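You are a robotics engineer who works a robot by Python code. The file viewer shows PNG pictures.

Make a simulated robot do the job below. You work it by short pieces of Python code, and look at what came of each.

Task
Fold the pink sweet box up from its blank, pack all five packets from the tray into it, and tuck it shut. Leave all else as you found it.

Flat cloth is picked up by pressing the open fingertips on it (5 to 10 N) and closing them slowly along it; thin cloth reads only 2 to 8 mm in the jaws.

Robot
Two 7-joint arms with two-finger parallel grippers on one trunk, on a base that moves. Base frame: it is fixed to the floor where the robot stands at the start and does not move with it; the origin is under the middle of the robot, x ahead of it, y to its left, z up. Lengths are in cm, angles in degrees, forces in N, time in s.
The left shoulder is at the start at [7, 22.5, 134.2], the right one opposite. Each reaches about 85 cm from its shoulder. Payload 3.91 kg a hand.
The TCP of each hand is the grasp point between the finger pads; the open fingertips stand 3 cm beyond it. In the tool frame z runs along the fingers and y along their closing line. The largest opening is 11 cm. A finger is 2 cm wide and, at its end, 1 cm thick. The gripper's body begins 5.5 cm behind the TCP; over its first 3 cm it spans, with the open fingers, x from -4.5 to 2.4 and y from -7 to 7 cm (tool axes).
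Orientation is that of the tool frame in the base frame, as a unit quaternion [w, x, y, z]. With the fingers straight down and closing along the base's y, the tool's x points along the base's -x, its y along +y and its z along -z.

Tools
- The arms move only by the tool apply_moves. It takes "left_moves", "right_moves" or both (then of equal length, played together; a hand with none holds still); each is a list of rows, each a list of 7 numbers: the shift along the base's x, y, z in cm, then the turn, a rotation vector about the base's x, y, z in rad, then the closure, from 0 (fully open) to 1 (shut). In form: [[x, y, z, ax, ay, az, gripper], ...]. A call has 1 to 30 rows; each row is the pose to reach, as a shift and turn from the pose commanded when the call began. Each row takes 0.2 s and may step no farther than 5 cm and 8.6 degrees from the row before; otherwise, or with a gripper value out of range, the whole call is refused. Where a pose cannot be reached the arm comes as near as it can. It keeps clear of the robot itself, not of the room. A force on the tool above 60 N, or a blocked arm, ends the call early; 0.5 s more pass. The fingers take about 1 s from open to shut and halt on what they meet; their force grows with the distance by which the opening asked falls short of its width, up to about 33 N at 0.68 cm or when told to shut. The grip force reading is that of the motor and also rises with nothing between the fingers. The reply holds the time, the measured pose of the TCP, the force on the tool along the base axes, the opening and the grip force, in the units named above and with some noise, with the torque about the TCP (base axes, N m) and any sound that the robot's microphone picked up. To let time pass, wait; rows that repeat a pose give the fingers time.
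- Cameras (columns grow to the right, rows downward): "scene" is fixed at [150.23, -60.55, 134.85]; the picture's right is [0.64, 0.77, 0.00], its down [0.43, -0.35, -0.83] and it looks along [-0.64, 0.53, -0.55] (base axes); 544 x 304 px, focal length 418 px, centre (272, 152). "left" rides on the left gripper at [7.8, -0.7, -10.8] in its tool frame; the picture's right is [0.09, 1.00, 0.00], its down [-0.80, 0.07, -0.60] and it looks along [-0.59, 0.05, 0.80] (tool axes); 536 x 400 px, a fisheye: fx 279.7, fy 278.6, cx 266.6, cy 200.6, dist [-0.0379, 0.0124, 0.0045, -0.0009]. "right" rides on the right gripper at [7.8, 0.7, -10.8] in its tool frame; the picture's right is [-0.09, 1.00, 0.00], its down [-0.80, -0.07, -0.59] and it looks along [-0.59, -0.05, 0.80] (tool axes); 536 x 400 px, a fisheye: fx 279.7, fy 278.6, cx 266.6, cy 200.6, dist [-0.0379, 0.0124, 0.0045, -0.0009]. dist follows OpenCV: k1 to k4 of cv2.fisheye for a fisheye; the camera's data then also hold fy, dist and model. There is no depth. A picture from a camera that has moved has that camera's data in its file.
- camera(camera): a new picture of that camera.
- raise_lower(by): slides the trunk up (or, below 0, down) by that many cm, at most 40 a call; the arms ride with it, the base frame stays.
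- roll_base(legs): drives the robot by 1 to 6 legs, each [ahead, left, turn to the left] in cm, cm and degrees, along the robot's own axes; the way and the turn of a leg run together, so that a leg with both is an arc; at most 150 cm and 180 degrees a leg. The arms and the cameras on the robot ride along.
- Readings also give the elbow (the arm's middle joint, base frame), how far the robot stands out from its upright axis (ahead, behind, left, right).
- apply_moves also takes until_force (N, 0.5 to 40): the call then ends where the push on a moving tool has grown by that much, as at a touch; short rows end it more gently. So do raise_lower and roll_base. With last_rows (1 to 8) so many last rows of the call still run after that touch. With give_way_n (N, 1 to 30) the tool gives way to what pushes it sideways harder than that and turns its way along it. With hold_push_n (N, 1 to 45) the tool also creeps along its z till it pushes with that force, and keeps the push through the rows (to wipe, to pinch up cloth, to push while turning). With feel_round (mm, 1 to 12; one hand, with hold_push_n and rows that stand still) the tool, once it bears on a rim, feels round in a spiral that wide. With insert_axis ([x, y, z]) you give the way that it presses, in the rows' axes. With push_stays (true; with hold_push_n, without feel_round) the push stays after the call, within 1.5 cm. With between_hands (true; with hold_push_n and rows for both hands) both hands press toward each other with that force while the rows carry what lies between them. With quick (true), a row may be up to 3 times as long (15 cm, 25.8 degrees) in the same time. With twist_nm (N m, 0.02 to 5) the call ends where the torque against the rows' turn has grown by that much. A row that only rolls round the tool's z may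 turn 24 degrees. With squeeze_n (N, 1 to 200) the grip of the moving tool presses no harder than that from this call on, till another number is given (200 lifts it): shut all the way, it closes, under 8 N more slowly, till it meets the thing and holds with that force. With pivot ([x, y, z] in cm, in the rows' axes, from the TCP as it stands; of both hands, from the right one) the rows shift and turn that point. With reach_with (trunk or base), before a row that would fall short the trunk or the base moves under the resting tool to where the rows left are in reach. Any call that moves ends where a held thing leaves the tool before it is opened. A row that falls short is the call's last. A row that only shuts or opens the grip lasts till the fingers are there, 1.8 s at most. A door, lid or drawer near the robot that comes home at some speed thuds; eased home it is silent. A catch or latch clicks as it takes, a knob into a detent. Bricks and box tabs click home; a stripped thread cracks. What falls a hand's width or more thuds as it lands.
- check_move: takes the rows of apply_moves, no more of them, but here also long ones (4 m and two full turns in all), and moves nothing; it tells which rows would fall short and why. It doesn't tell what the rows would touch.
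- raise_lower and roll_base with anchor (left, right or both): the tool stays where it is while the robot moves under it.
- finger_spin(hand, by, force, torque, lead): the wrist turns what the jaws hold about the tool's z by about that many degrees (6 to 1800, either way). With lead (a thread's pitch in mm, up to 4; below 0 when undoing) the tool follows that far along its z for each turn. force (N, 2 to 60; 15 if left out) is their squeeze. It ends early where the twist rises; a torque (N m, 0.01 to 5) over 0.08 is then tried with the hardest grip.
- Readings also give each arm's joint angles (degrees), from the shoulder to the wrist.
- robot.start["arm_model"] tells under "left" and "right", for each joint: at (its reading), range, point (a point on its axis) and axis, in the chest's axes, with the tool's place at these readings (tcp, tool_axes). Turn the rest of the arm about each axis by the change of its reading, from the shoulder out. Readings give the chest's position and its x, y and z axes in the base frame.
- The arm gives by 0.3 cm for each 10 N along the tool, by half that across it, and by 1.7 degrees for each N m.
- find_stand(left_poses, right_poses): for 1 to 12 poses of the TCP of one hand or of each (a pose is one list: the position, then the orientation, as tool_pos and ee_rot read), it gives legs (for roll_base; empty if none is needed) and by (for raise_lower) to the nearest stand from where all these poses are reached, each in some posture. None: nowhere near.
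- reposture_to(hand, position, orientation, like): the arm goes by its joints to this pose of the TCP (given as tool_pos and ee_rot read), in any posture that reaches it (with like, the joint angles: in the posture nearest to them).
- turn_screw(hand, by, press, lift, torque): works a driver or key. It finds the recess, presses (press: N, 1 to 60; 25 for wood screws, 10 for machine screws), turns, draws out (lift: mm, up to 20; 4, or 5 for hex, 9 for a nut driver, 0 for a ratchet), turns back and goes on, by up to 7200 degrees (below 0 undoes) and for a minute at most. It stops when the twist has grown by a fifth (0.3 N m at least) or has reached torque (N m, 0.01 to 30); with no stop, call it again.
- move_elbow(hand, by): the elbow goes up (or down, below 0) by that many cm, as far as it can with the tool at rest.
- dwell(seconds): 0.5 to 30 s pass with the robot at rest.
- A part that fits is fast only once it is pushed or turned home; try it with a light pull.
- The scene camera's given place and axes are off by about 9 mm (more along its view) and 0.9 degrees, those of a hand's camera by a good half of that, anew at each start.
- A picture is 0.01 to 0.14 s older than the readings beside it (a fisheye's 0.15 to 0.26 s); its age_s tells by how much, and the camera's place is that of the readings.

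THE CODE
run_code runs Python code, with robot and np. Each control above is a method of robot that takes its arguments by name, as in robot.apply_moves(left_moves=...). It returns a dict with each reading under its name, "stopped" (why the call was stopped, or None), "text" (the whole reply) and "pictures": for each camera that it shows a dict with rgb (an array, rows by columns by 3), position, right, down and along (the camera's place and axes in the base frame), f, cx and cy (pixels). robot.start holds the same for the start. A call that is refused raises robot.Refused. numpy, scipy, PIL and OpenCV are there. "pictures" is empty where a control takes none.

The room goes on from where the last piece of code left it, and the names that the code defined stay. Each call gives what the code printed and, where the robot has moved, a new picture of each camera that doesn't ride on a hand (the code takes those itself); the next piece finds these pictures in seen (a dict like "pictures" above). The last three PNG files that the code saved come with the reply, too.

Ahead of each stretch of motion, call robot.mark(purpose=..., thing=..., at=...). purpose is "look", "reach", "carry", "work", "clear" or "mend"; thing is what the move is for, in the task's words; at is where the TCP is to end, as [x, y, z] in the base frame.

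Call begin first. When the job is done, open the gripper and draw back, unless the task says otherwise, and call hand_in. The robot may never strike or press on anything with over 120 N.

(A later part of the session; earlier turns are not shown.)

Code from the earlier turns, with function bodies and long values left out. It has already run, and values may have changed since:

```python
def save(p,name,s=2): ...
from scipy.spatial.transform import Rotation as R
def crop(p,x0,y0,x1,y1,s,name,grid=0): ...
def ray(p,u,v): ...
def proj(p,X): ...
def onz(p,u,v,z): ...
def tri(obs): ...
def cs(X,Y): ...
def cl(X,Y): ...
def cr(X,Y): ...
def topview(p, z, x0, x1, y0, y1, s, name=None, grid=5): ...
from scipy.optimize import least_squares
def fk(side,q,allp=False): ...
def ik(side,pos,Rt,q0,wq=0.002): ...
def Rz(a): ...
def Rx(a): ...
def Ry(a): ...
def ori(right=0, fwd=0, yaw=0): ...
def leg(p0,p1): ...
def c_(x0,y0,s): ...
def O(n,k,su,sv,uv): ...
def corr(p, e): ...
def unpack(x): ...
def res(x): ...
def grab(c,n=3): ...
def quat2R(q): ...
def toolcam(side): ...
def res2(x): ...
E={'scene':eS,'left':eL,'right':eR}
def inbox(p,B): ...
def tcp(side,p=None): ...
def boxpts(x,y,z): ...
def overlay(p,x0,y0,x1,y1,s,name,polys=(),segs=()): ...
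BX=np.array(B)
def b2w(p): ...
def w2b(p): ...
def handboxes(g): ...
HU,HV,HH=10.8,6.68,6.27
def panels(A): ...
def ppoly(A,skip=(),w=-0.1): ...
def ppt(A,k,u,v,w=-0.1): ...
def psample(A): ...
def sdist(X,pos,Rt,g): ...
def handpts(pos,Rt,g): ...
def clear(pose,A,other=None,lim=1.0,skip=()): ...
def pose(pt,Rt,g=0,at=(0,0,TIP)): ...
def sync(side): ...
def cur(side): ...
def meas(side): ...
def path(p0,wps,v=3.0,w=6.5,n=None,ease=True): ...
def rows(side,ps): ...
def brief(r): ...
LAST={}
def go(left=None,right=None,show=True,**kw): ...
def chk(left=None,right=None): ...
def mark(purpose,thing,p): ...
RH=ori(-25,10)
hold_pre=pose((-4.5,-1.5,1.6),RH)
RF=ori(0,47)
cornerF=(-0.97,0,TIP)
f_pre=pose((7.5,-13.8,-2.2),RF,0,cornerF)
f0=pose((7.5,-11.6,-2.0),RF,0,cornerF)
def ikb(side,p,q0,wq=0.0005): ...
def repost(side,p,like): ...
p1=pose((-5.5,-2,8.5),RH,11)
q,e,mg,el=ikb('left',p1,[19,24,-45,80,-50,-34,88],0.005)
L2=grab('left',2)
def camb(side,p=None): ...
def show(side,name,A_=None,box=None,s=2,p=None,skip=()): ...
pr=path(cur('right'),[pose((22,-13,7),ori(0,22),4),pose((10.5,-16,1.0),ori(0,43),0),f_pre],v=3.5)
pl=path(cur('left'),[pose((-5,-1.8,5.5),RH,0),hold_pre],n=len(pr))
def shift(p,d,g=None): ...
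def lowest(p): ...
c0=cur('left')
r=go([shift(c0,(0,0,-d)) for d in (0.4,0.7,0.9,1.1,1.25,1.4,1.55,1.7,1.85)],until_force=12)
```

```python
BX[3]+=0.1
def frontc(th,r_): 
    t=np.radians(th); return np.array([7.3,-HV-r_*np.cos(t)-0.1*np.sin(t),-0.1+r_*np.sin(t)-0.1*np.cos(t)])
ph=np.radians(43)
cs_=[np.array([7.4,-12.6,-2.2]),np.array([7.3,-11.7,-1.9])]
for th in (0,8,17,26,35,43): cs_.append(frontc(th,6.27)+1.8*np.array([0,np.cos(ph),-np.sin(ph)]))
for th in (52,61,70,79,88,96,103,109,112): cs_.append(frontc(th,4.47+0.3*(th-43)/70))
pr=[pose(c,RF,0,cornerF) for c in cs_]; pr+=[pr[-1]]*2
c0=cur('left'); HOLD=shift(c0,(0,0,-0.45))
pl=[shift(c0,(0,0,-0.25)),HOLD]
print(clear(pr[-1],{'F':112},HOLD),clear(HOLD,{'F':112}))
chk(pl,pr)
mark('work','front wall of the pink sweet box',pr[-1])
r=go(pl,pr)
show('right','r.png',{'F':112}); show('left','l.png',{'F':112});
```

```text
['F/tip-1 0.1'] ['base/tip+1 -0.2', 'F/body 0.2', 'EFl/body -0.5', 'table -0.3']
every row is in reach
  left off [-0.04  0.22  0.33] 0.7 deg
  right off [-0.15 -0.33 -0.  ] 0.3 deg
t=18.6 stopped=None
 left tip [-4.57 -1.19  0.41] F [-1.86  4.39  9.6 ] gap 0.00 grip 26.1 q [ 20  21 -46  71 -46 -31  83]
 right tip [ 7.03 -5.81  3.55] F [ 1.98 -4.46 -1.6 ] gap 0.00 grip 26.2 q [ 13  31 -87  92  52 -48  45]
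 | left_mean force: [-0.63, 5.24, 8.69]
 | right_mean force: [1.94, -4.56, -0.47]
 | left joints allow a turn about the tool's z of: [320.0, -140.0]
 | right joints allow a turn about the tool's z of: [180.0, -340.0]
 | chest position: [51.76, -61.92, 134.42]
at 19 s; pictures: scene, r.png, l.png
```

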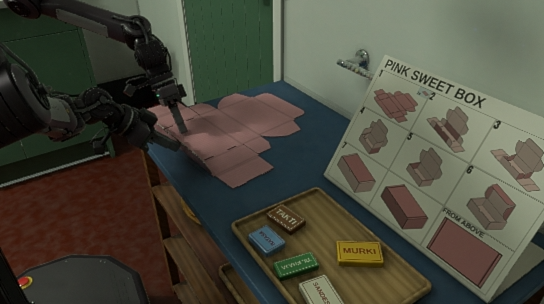

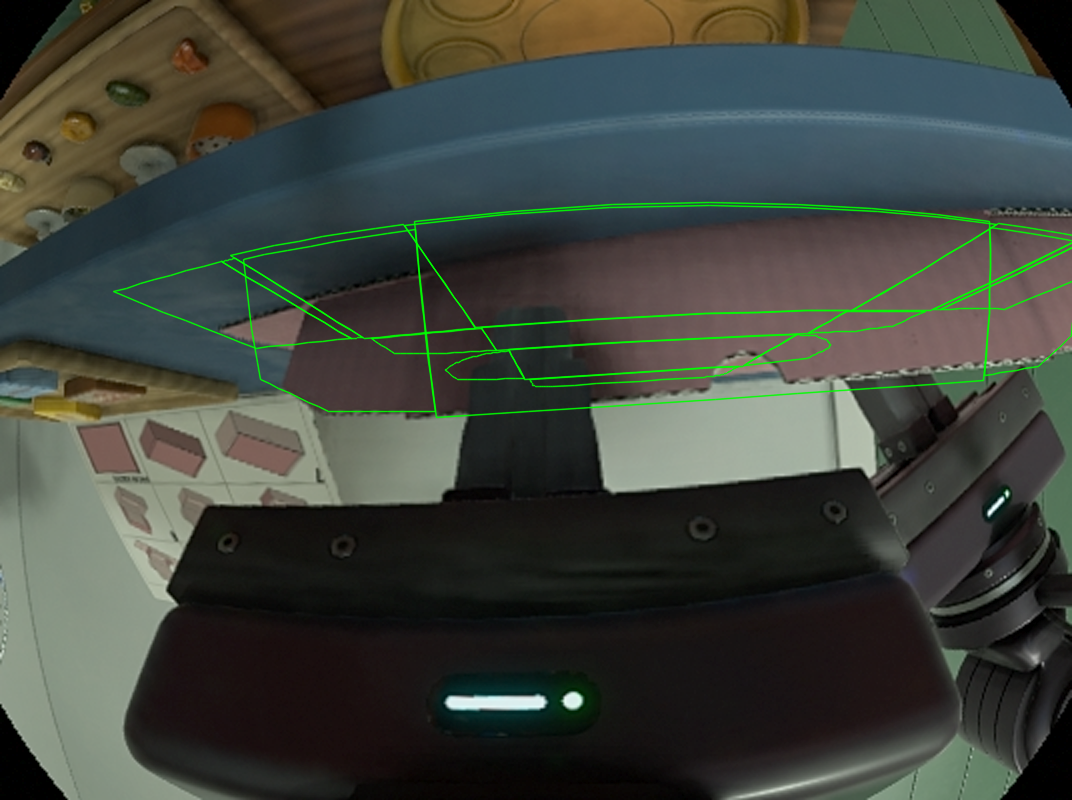

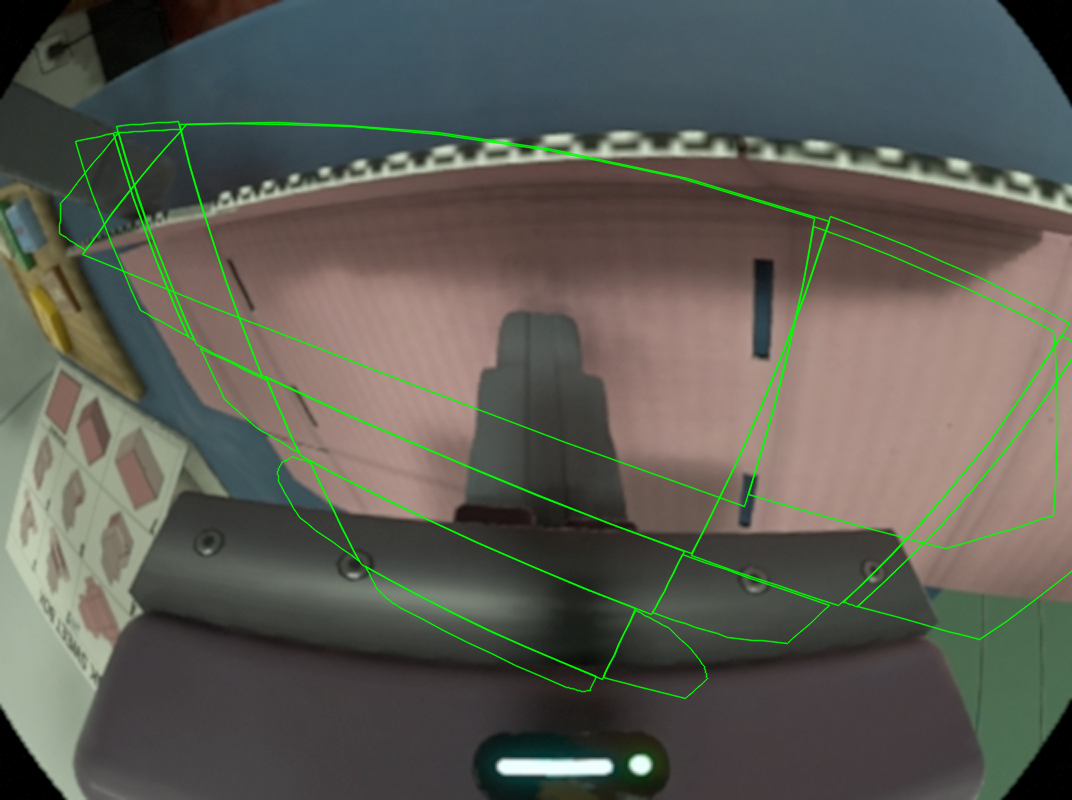

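```python
L3=grab('left',3); S3=grab('scene',5); R3=grab('right',3)
crop(L3,20,50,536,320,3,'l.png',20); crop(S3,120,80,320,200,8,'s.png',10); crop(R3,90,80,536,230,3,'r.png',20)
```

```text
at 19 s; pictures: l.png, s.png, r.png
```

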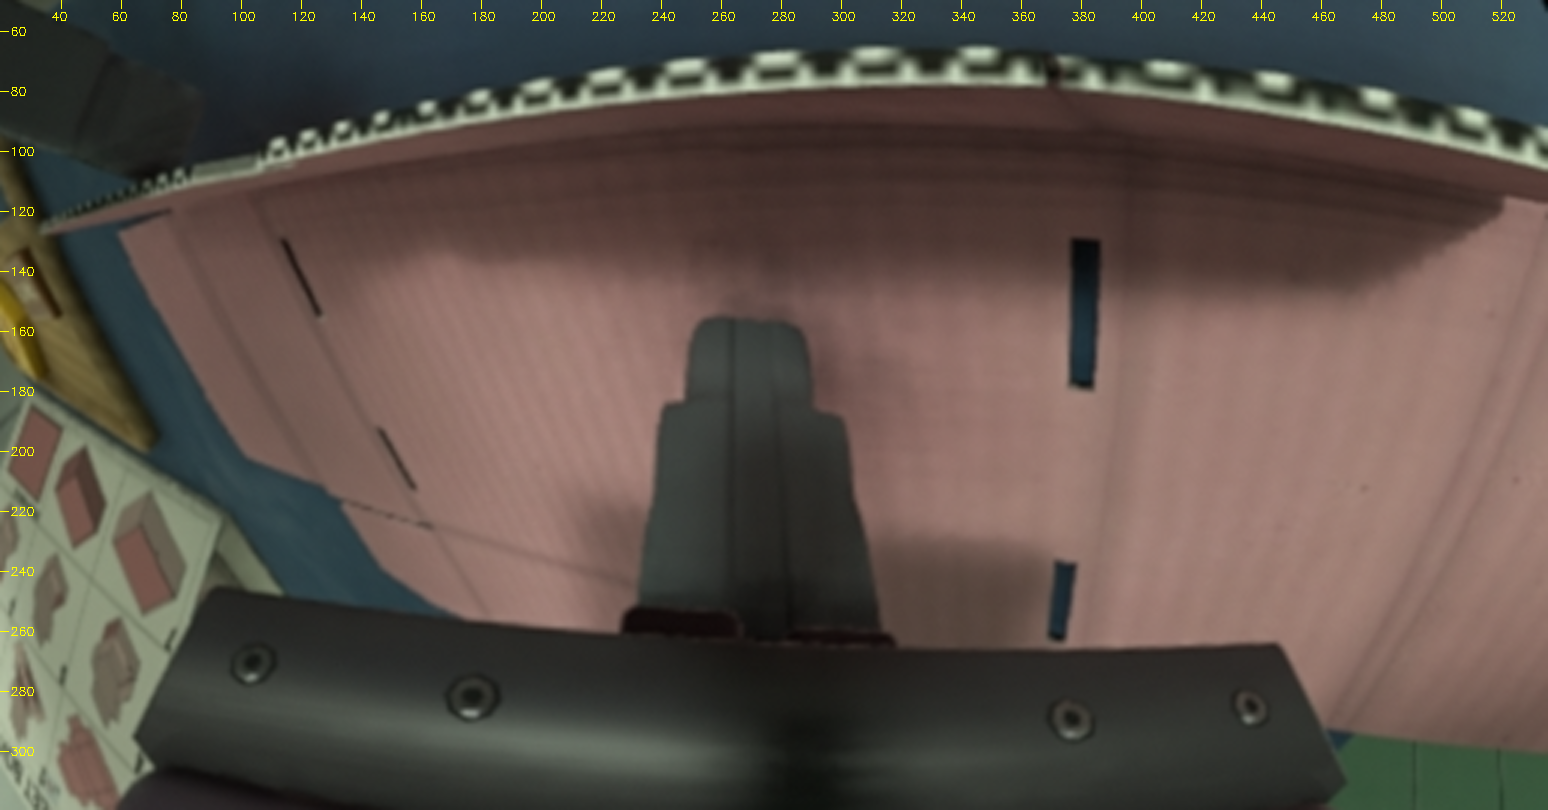

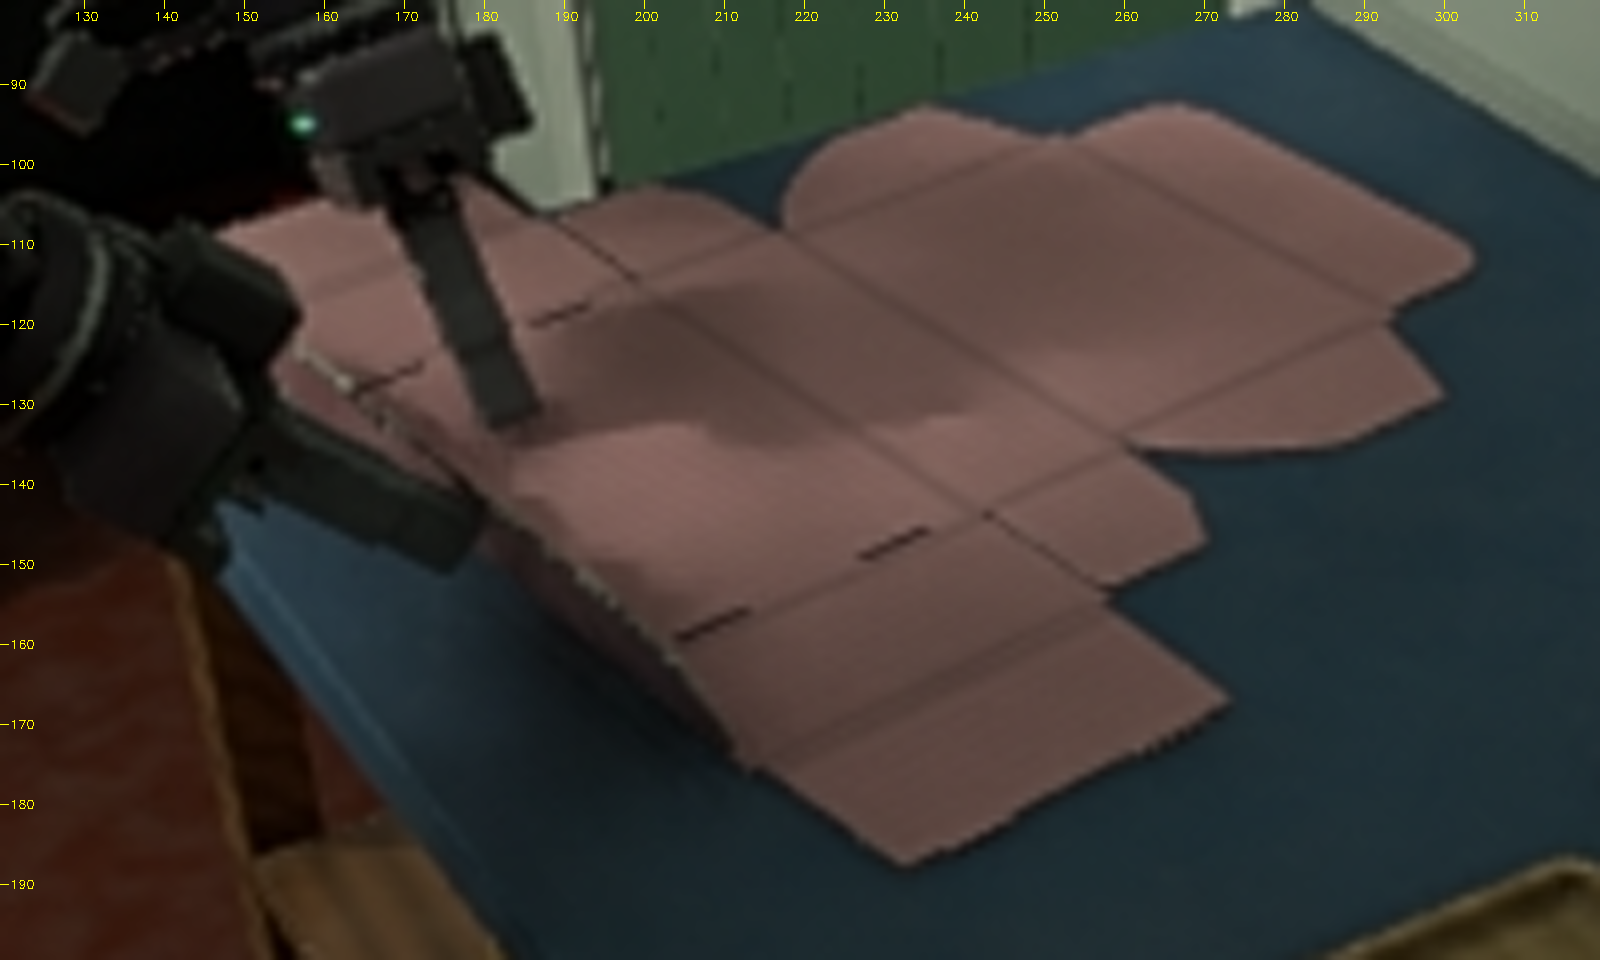

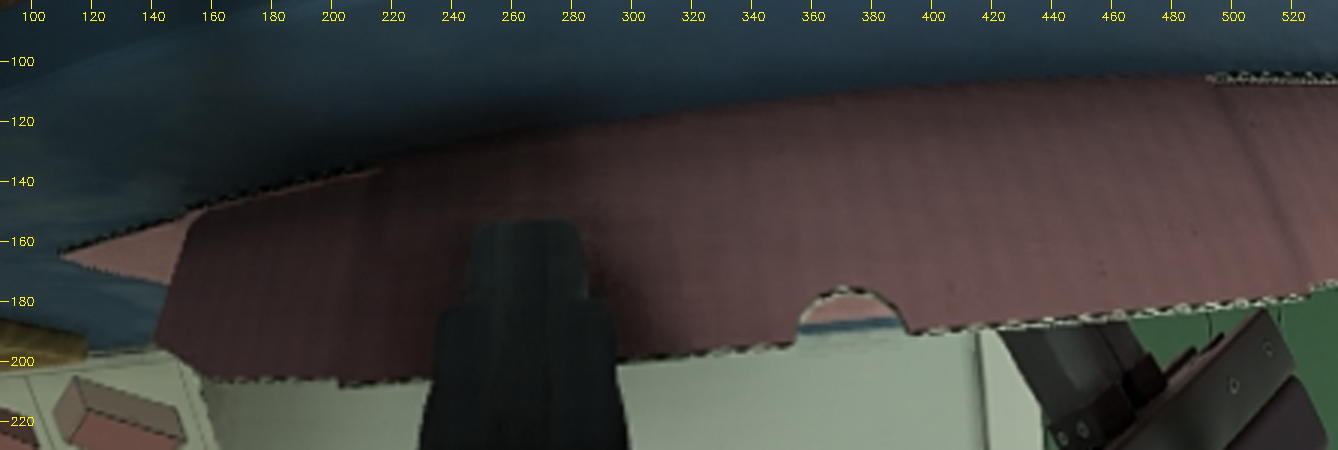

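```python
def fit(ob,A0,free,pose_free=True,zfree=False,verbose=True):
    # ob: (camname, pic, panel, u, v, pixel[, w])
    def f(x):
        Bq=np.r_[x[:3] if pose_free else BX[:3],x[3] if zfree else BX[3]]; Aq=dict(A0); Aq.update(dict(zip(free,x[4:]))); Pn=panels(Aq); out=[]
        for o in ob:
            n,p,k,u,v,uv=o[:6]; w=o[6] if len(o)>6 else 0
            X=(Pn[k][0]@np.array([u,v,w,1.]))[:3]
            out.extend(proj(inbox(corr(p,E[n]),Bq),X)-np.array(uv))
        out.extend((x[:4]-BX)*0.01); out.extend((x[4:]-np.array([A0.get(k,0) for k in free]))*0.005)
        return np.array(out)
    s=least_squares(f,np.r_[BX,[A0.get(k,0) for k in free]],loss='soft_l1')
    Aq=dict(A0); Aq.update({k:round(float(a),1) for k,a in zip(free,s.x[4:])})
    if verbose: print('pose',s.x[:4],Aq); print(np.round(s.fun[:2*len(ob)].reshape(-1,2),1).tolist())
    return s.x[:4],Aq
a=c_(20,50,3); b=c_(120,80,8); c=c_(90,80,3)
ob=[('left',L3,'base',-10.15,-4.88,a(1086,238)),('left',L3,'base',-10.15,-2.11,a(1081,389)),('left',L3,'base',-10.15,2.11,a(1066,562)),('left',L3,'base',-10.15,4.88,a(1056,640)),
('left',L3,'base',10.15,-4.88,a(284,239)),('left',L3,'base',10.15,-2.11,a(321,318)),('left',L3,'base',10.15,2.11,a(380,427)),('left',L3,'base',10.15,4.88,a(415,490)),
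('left',L3,'Ir',23.9,-6.11,a(119,233)),('left',L3,'Ir',23.9,6.11,a(247,459)),('left',L3,'F',-10.55,-12.95,a(1054,68),-0.1),('left',L3,'F',-1,-12.95,a(259,162),-0.1),
('scene',S3,'Ir',23.9,-6.11,b(906,866)),('scene',S3,'Ir',23.9,6.11,b(1232,699)),('scene',S3,'Dr',15.1,23.36,b(1447,395)),('scene',S3,'Dl',-15.1,23.36,b(926,103)),('scene',S3,'base',10.15,-4.88,b(675,640)),('scene',S3,'base',10.15,4.88,b(930,528)),
('right',R3,'F',10.57,-12.95,c(340,386),-0.1),('right',R3,'F',1,-12.95,c(794,344),-0.1),('right',R3,'F',-1,-12.95,c(908,332),-0.1),('right',R3,'Ir',23.9,-6.11,c(58,256))]
Bn,An=fit(ob,{'F':80},['F'],zfree=True)
Bn,An=fit(ob,{'F':80},['F'])
```

```text
pose [ 62.82 -14.58   0.77  74.27] {'F': 67.9}
[[-0.3, 0.1], [0.0, 0.1], [0.3, -0.6], [0.2, 0.6], [0.0, -0.1], [0.6, 0.1], [0.3, 0.2], [0.7, 0.2], [-0.2, -0.1], [0.4, -0.5], [-0.3, 0.3], [-1.9, -0.9], [-0.6, 0.1], [-0.0, 0.2], [-0.0, 0.1], [0.5, 0.5], [-0.2, -0.0], [-0.1, -0.1], [0.7, -0.2], [2.4, -0.2], [-1.2, 0.6], [0.1, -0.5]]
pose [ 62.8  -14.62   0.78  74.36] {'F': 67.9}
[[-0.1, 0.3], [0.1, 0.6], [0.3, 0.1], [0.2, 1.4], [-0.9, 0.1], [-0.2, 0.4], [-0.4, 0.5], [0.1, 0.6], [-0.8, 0.0], [-0.1, -0.3], [-0.2, -0.2], [-3.9, -0.6], [-0.8, -0.2], [-0.2, -0.1], [-0.1, -0.2], [0.4, 0.2], [-0.4, -0.3], [-0.3, -0.4], [0.7, 1.2], [2.8, 1.4], [-0.7, 2.2], [-0.1, 0.3]]
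at 19 s; pictures: none, as the robot has not moved
```

```python
BX[:]=[62.82,-14.58,0.77,74.28]
A={'F':68}
ml=meas('left'); print(cur('left')[0],ml[0],lowest(ml),ml[1][:,2])
for th in (105,112,120,128): print(th,clear(ml,{'F':th}))
mr=meas('right'); print(mr[0]+mr[1]@np.array(cornerF),clear(mr,A))
def rotabout(p,pt,Rm): return (np.array(pt)+Rm@(p[0]-np.array(pt)),Rm@p[1],p[2])
piv=lowest(ml)
for Rm in (Ry(8),Ry(10)@Rx(-5),Rz(14)@Ry(8),Rz(14)@Ry(10)@Rx(-8)):
    q=rotabout(ml,piv,Rm); print([clear(q,{'F':th},skip=['base']) for th in (120,130)])
```

```text
[-5.5  -2.59  2.7 ] [-5.48 -2.36  3.03] [-5.12 -2.87 -0.08] [ 0.46  0.06 -0.89]
105 ['base/tip+1 0.1', 'F/body 0.8', 'EFl/body 1.0', 'table 0.1']
112 ['base/tip+1 0.1', 'F/fing-1 0.4', 'EFl/body 0.6', 'table 0.1']
120 ['base/tip+1 0.1', 'F/fing-1 -0.3', 'EFl/body 0.3', 'table 0.1']
128 ['base/tip+1 0.1', 'F/fing-1 -0.8', 'EFl/body 0.5', 'table 0.1']
[ 6.18 -9.02  4.43] ['F/tip+1 0.3']
[['F/fing-1 -0.3', 'table 0.1'], ['F/fing-1 -0.8', 'table 0.1']]
[['F/fing-1 0.1', 'table 0.1'], ['F/fing-1 -0.6', 'table 0.1']]
[['F/fing-1 -0.2', 'table 0.1'], ['F/fing+1 -0.7', 'table 0.1']]
[['F/fing+1 0.5', 'table 0.1'], ['F/fing+1 -0.4', 'table 0.1']]
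at 19 s; pictures: none, as the robot has not moved
```

```python
c0=cur('left'); pc=lowest(c0)
HOLD=shift(rotabout(c0,pc,Rx(-7)@Ry(3)),(0,0.1,-0.55))
pl=[shift(c0,(0,0,-0.35)),shift(rotabout(c0,pc,Rx(-3)@Ry(1)),(0,0.05,-0.55)),HOLD]
def frontc(th,r_,u=6.2): 
    t=np.radians(th); return np.array([u,-HV-r_*np.cos(t)-0.1*np.sin(t),-0.1+r_*np.sin(t)-0.1*np.cos(t)])
r0=cur('right'); pr=[r0,r0]
ths=[73,81,89,97,105,112,118,121]
for i,th in enumerate(ths):
    Rt=R.from_rotvec(R.from_matrix(RF@r0[1].T).as_rotvec()*min(1,(i+1)/6)).as_matrix()@r0[1]
    pr.append(pose(frontc(th,5.05),Rt,0,cornerF))
pr+=[pr[-1]]*2
print(r0[0],pr[2][0]); print(clear(pr[-1],{'F':120},HOLD),clear(shift(HOLD,(0,0.2,0.9)),{'F':120}))
chk(pl,pr)
mark('work','front wall of the pink sweet box',pr[-1])
r=go(pl,pr)
show('right','r.png',{'F':118}); show('left','l.png',{'F':118});
```

```text
[  5.73 -11.43   5.71] [  5.64 -10.98   5.97]
['F/tip-1 -0.1'] ['base/tip+1 0.0', 'F/fing-1 0.4', 'table 0.1']
every row is in reach
  left off [0.16 0.16 0.94] 0.6 deg
  right off [-0.33 -0.15  0.13] 0.3 deg
t=21.1 stopped=None
 left tip [-4.13 -2.16  0.26] F [-3.49  0.95 21.  ] gap 0.00 grip 25.5 q [ 26  16 -44  62 -56 -32  87]
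 right tip [ 5.96 -4.9   3.68] F [ 0.95 -3.91  0.4 ] gap 0.00 grip 25.6 q [ 18  36 -83  92  29 -39  52]
 | left_mean force: [-2.81, 0.61, 20.71]
 | right_mean force: [0.84, -4.28, -0.36]
 | left joints allow a turn about the tool's z of: [330.0, -130.0]
 | right joints allow a turn about the tool's z of: [180.0, -290.0]
 | chest position: [51.73, -62.1, 134.24]
at 21 s; pictures: scene, r.png, l.png
```

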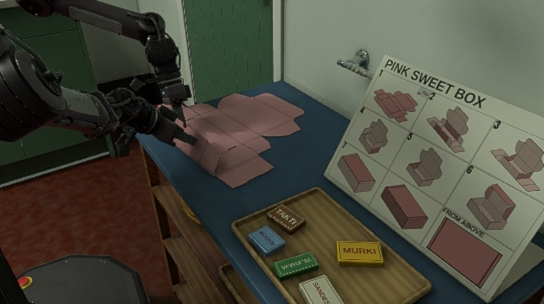

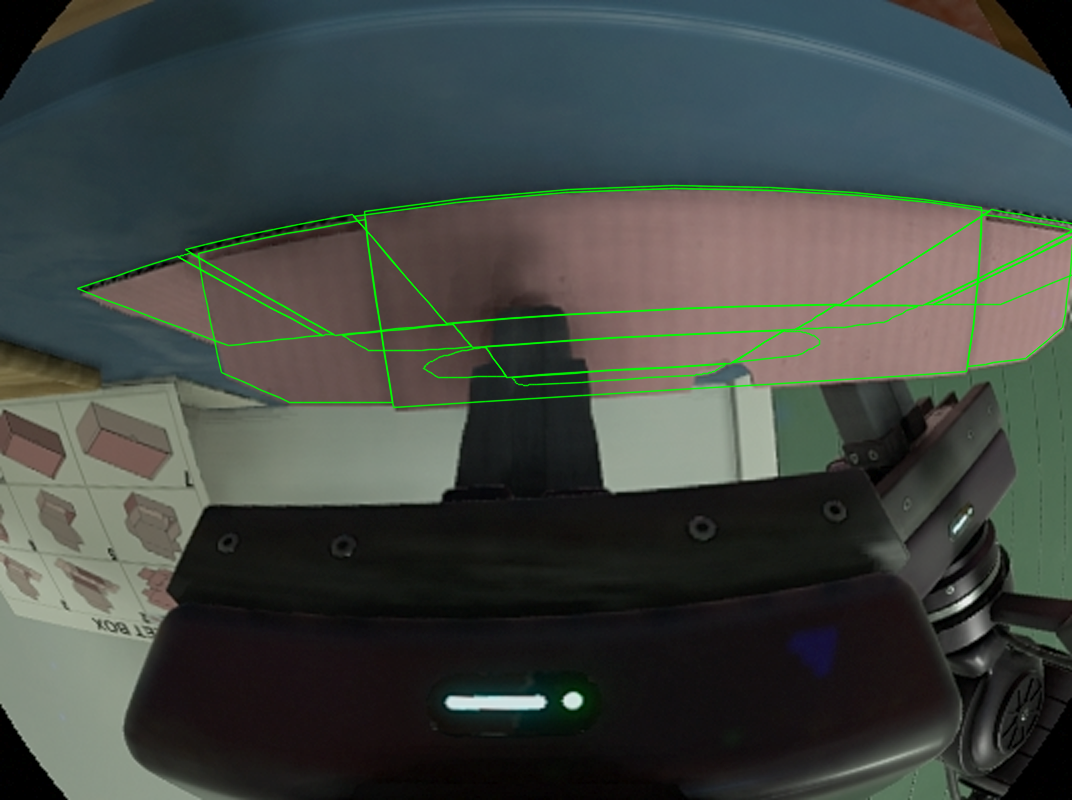

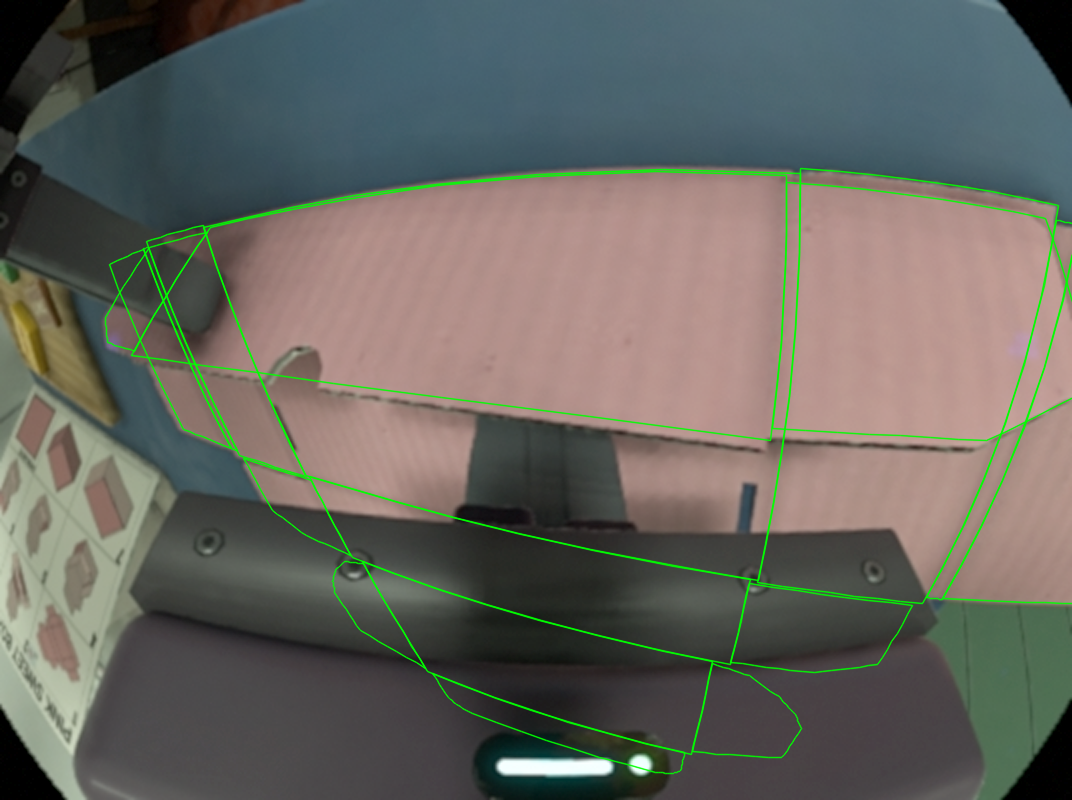

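```python
r0=cur('right')
tgt=pose((11,-8.0,9.5),ori(5,40),0,cornerF)
pr=path(r0,[pose((6.5,-6.8,5.8),RF,0,cornerF),tgt],v=2.0)
mark('clear','front wall of the pink sweet box',tgt)
r=go(None,pr)
show('right','r.png',{'F':90}); show('left','l.png',{'F':90});
```

```text
right off [-0.26 -0.01 -0.01] 0.2 deg
t=22.7 stopped=None
 left tip [-4.12 -2.15  0.26] F [-1.9   0.33 20.5 ] gap 0.00 grip 25.3 q [ 26  16 -44  62 -56 -32  87]
 right tip [10.73 -8.56  8.95] F [-0.5   0.11 -0.1 ] gap 0.00 grip 25.7 q [ 19  55 -76 110   8 -40  66]
 | right joints allow a turn about the tool's z of: [180.0, -280.0]
 | chest position: [51.84, -62.05, 134.33]
at 23 s; pictures: scene, r.png, l.png
```

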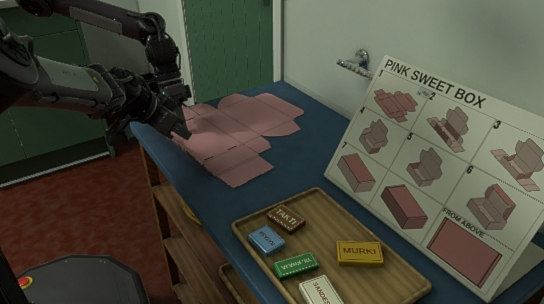

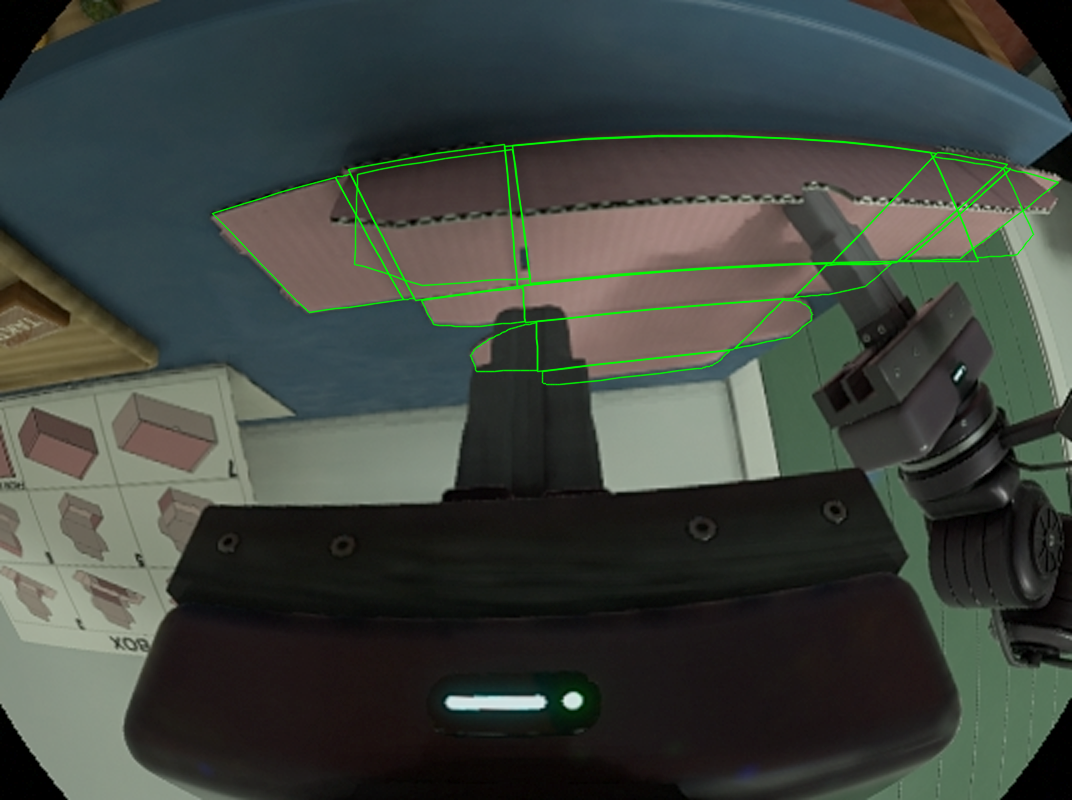

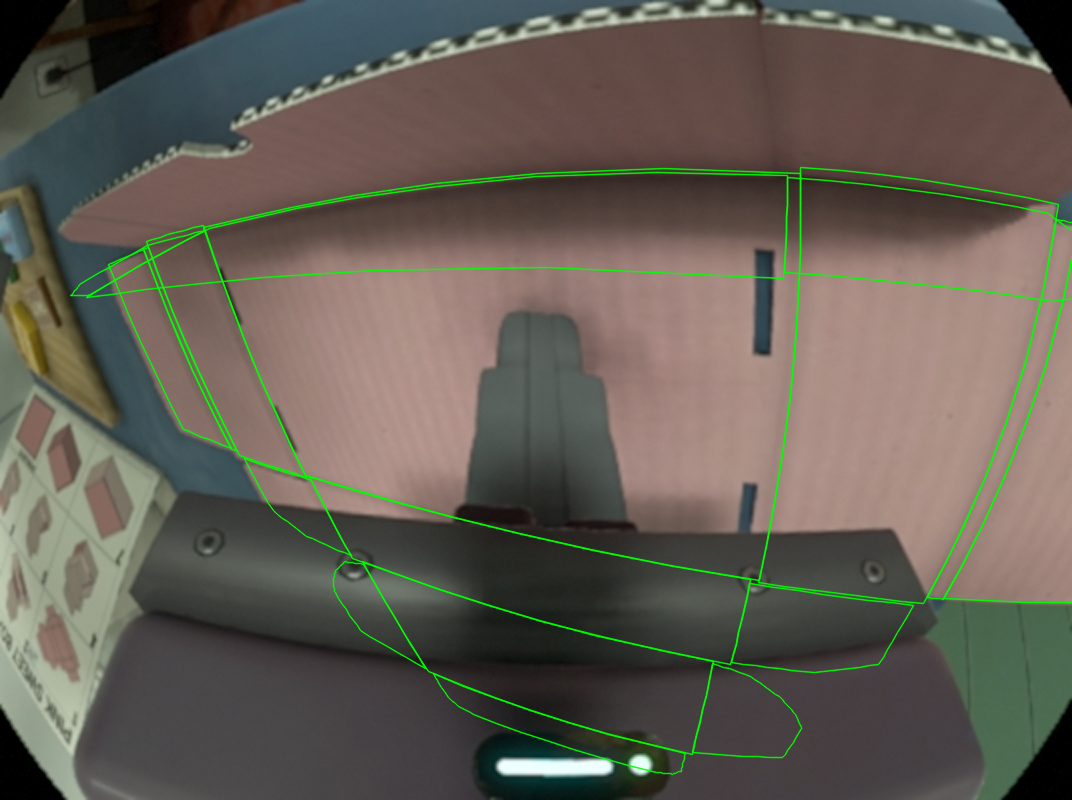

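```python
L4=grab('left',2); R4=grab('right',2)
h=lambda X,Y:(X/2-0.5,Y/2-0.5)
ob=[('left',L4,'F',-10.55,-12.95,h(759,5),-0.1),('left',L4,'F',-1,-12.95,h(234,124),-0.1),('left',L4,'F',1,-12.95,h(183,146),-0.1),('right',R4,'F',1,-12.95,h(805,199),-0.1),('right',R4,'F',-1,-12.95,h(855,200),-0.1),('right',R4,'EFr',16.75,-11.18,h(331,217),-0.1)]
_,An=fit(ob,{'F':60},['F'],pose_free=False)
show('left','l.png',An,p=L4); show('scene','s.png',An,box=(120,80,320,200),s=6); print(robot.camera(camera='left')['text'])
```

```text
pose [ 62.82 -14.58   0.77  74.28] {'F': 60.6}
[[8.6, 0.6], [1.1, -2.0], [3.2, -1.8], [1.9, 1.2], [-0.1, 1.3], [1.9, 0.7]]
taken
at 23 s; pictures: l.png, s.png
```

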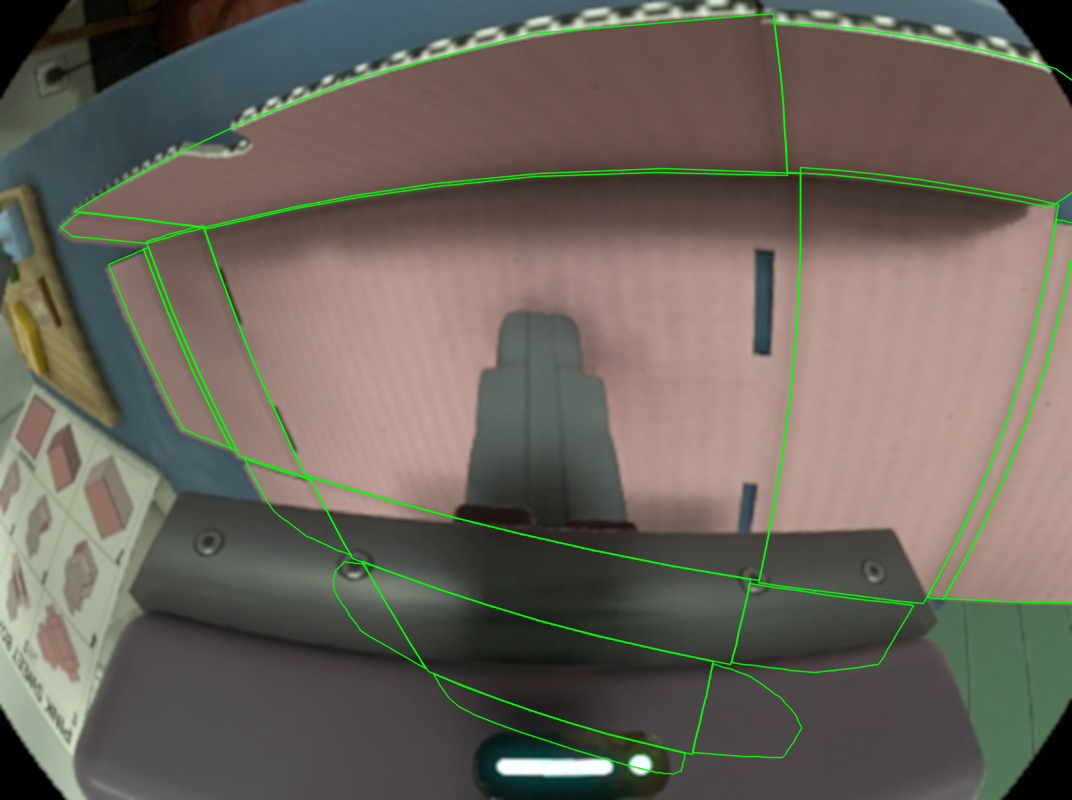

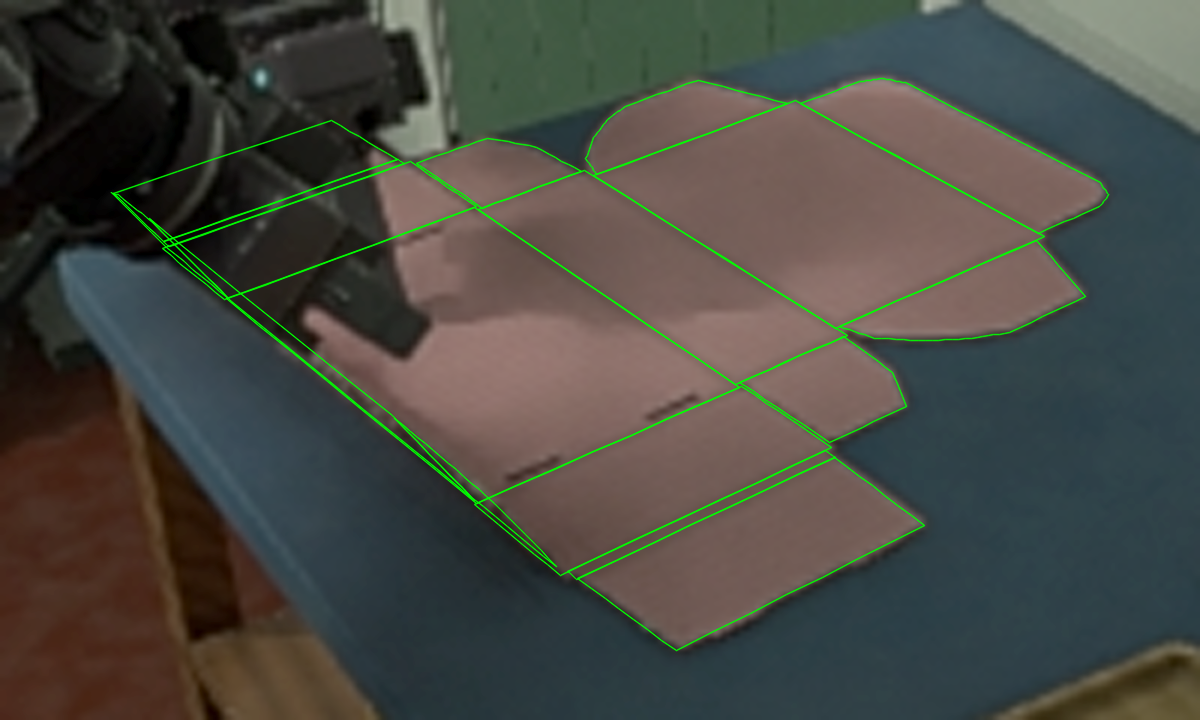

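```python
A={'F':60.5}
def onfloor(u,v,Rt,w=0,g=0):
    p=pose((u,v,0),Rt,g); return shift(p,(0,0,w-lowest(p)[2]-0.08))
RH2=ori(-13,14)
c0=cur('left'); print(lowest(c0),lowest(meas('left')))
h2=onfloor(-5.2,1.5,RH2,-0.9)
pl=path(c0,[shift(c0,(0,0,1.5)),onfloor(-5.0,0.6,ori(-15,10),1.0),onfloor(-5.2,1.5,RH2,0.5)],v=1.5)+[onfloor(-5.2,1.5,RH2,w) for w in (0.1,-0.3,-0.65)]+[h2]
RF2=ori(8,42)
f1=pose(frontc(52,5.0,7.5),RF2,0,cornerF)
pr=path(cur('right'),[pose((9,-11.3,7.2),ori(7,41),0,cornerF),f1],n=len(pl))
for a_,b_ in zip(pl,pr): print(clear(a_,A,skip=['base']),clear(b_,A,a_))
chk(pl,pr)
hm=shift(h2,(0,0,0.9))
pr2=[]
for th in (62,72,82,92,102,112,121,130,138,145,151,156):
    Rt=ori(8,min(42,42-(th-100)*22/56)); p=pose(frontc(th,5.0,7.5),Rt,0,cornerF); pr2.append(p)
    print(th,clear(hm,{'F':th},skip=['base']),clear(p,{'F':th},hm))
for th in (100,108,116): print(th,clear(hm,{'F':90,'B':th},skip=['base']))
```

```text
[-5.15 -3.03 -0.96] [-4.95 -2.84 -0.03]
['table -0.0'] []
['table 0.9'] []
[] []
[] []
['table 1.0'] []
['table 0.6'] []
['table 0.2'] []
['table -0.2'] ['F/tip-1 0.9']
['table -0.5'] ['F/tip-1 0.9']
['table -0.8'] ['F/tip-1 0.7']
every row is in reach
62 ['table 0.1'] ['F/tip-1 0.0']
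72 ['table 0.1'] ['F/tip-1 0.0']
82 ['table 0.1'] ['F/tip-1 0.0']
92 ['table 0.1'] ['F/tip-1 0.0']
102 ['table 0.1'] ['F/tip-1 0.0']
112 ['table 0.1'] ['F/tip-1 0.0']
121 ['table 0.1'] ['F/tip-1 0.0']
130 ['table 0.1'] ['F/tip-1 -0.0']
138 ['table 0.1'] ['F/tip-1 -0.0']
145 ['table 0.1'] ['F/tip-1 -0.0']
151 ['F/fing-1 0.9', 'table 0.1'] ['F/tip-1 -0.0']
156 ['F/tip-1 0.8', 'table 0.1'] ['F/tip-1 -0.0']
100 ['table 0.1']
108 ['L/motor -0.7', 'T/wrist -1.2', 'Dl/motor -0.6', 'table 0.1']
116 ['L/flange -1.8', 'T/wrist -3.5', 'Dl/flange -1.8', 'table 0.1']
at 23 s; pictures: scene
```

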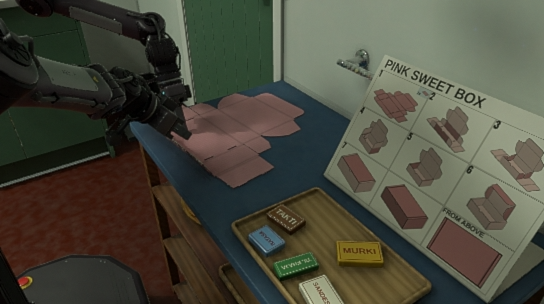

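```python
mark('mend','front wall of the pink sweet box (sprang back, crease it deeper)',pr2[-1])
HOLD=h2
r=go(pl,pr+pr2+[pr2[-1]]*3)
show('right','r.png',{'F':155}); show('left','l.png',{'F':155});
```

```text
left off [ 0.09 -0.04  0.92] 0.7 deg
  right off [-0.15 -0.22  0.76] 0.3 deg
t=27.8 stopped=None
 left tip [-5.12  1.48  0.24] F [-3.31 -0.76 21.4 ] gap 0.00 grip 25.9 q [ 23  18 -52  72 -33 -48  92]
 right tip [ 7.15 -3.32  2.33] F [ 1.59 -8.52 13.4 ] gap 0.00 grip 25.6 q [ 28  34 -64  84 -36 -38  85]
 | left_mean force: [-3.57, -0.96, 21.0]
 | right_mean force: [1.39, -9.65, 16.72]
 | left joints allow a turn about the tool's z of: [340.0, -130.0]
 | right joints allow a turn about the tool's z of: [180.0, -310.0]
 | chest position: [51.75, -62.39, 134.24]
at 30 s; pictures: scene, r.png, l.png
```

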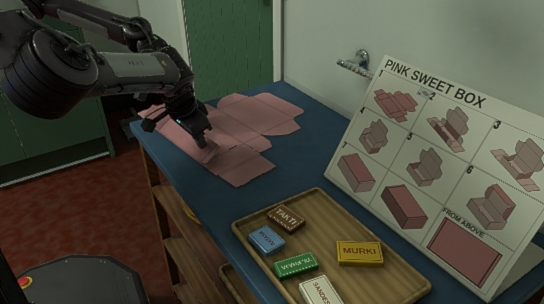

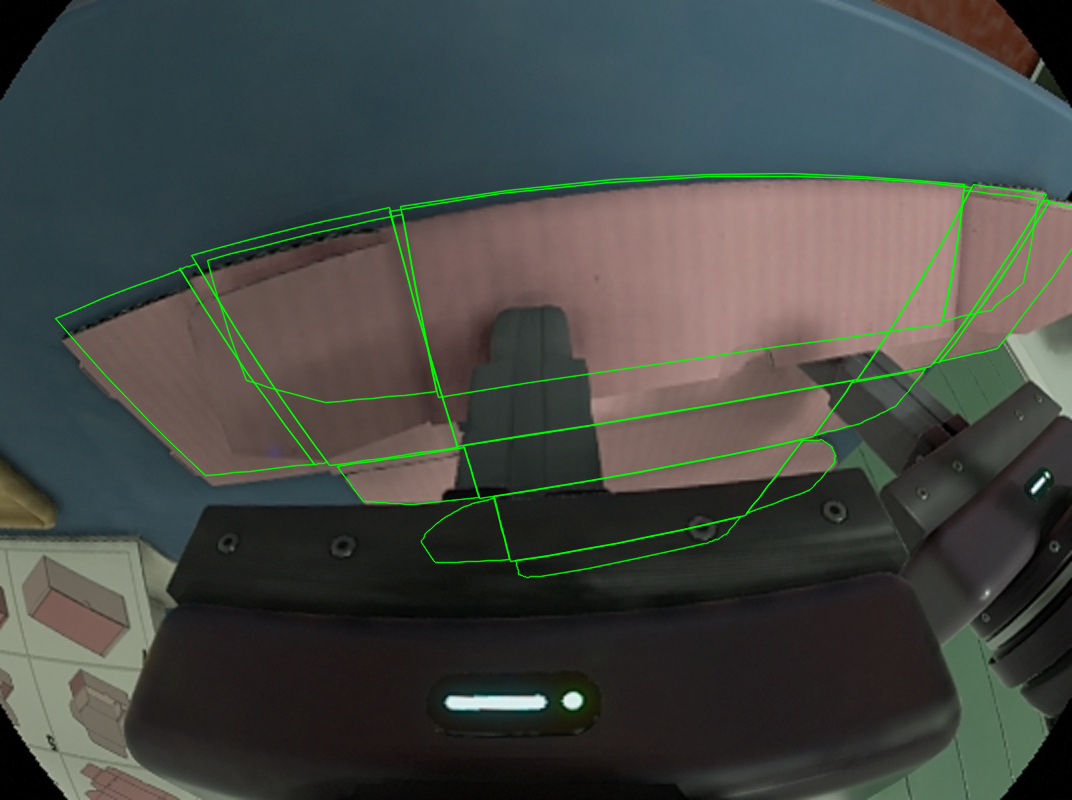

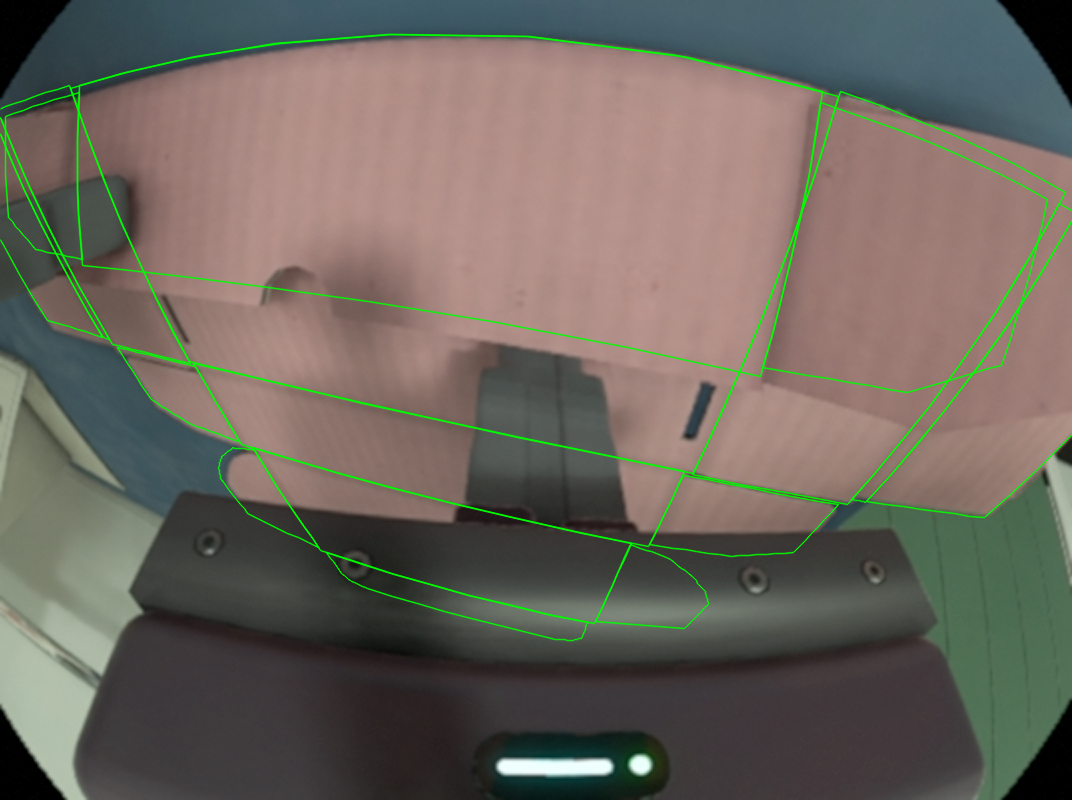

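```python
L5=grab('left',2); R5=grab('right',2)
crop(R5,20,80,300,260,5,'r.png',20); crop(L5,330,20,536,270,5,'l.png',20)
ob=[('left',L5,'F',-10.55,-12.95,h(762,392),-0.2),('left',L5,'F',-1,-12.95,h(333,313),-0.2),('left',L5,'F',1,-12.95,h(262,303),-0.2),('right',R5,'F',10.55,-12.95,h(432,428),-0.2),('right',R5,'Ir',23.9,-6.11,h(64,340)),('right',R5,'Ir',23.9,6.11,h(212,485)),
('left',L5,'base',-10.15,2.11,h(709,384)),('left',L5,'base',-10.15,4.88,h(690,438)),('left',L5,'base',10.15,4.88,h(187,343)),('left',L5,'base',10.15,2.11,h(164,296)),('right',R5,'EFr',16.75,-11.18,h(233,455),-0.2),('left',L5,'EFl',-14.23,-12.5,h(930,433),-0.2)]
Bn,An=fit(ob,{'F':150},['F','EFr','EFl'])
```

```text
pose [ 62.91 -14.29   2.11  74.28] {'F': 149.5, 'EFr': -31.8, 'EFl': -36.8}
[[0.5, -1.4], [-1.0, 0.5], [1.2, 0.8], [-0.1, -1.5], [-1.4, 0.2], [0.2, 0.9], [-0.1, -0.2], [-1.0, 1.1], [0.6, 0.4], [-0.5, -0.3], [-0.1, 0.1], [0.5, 0.3]]
at 30 s; pictures: r.png, l.png
```

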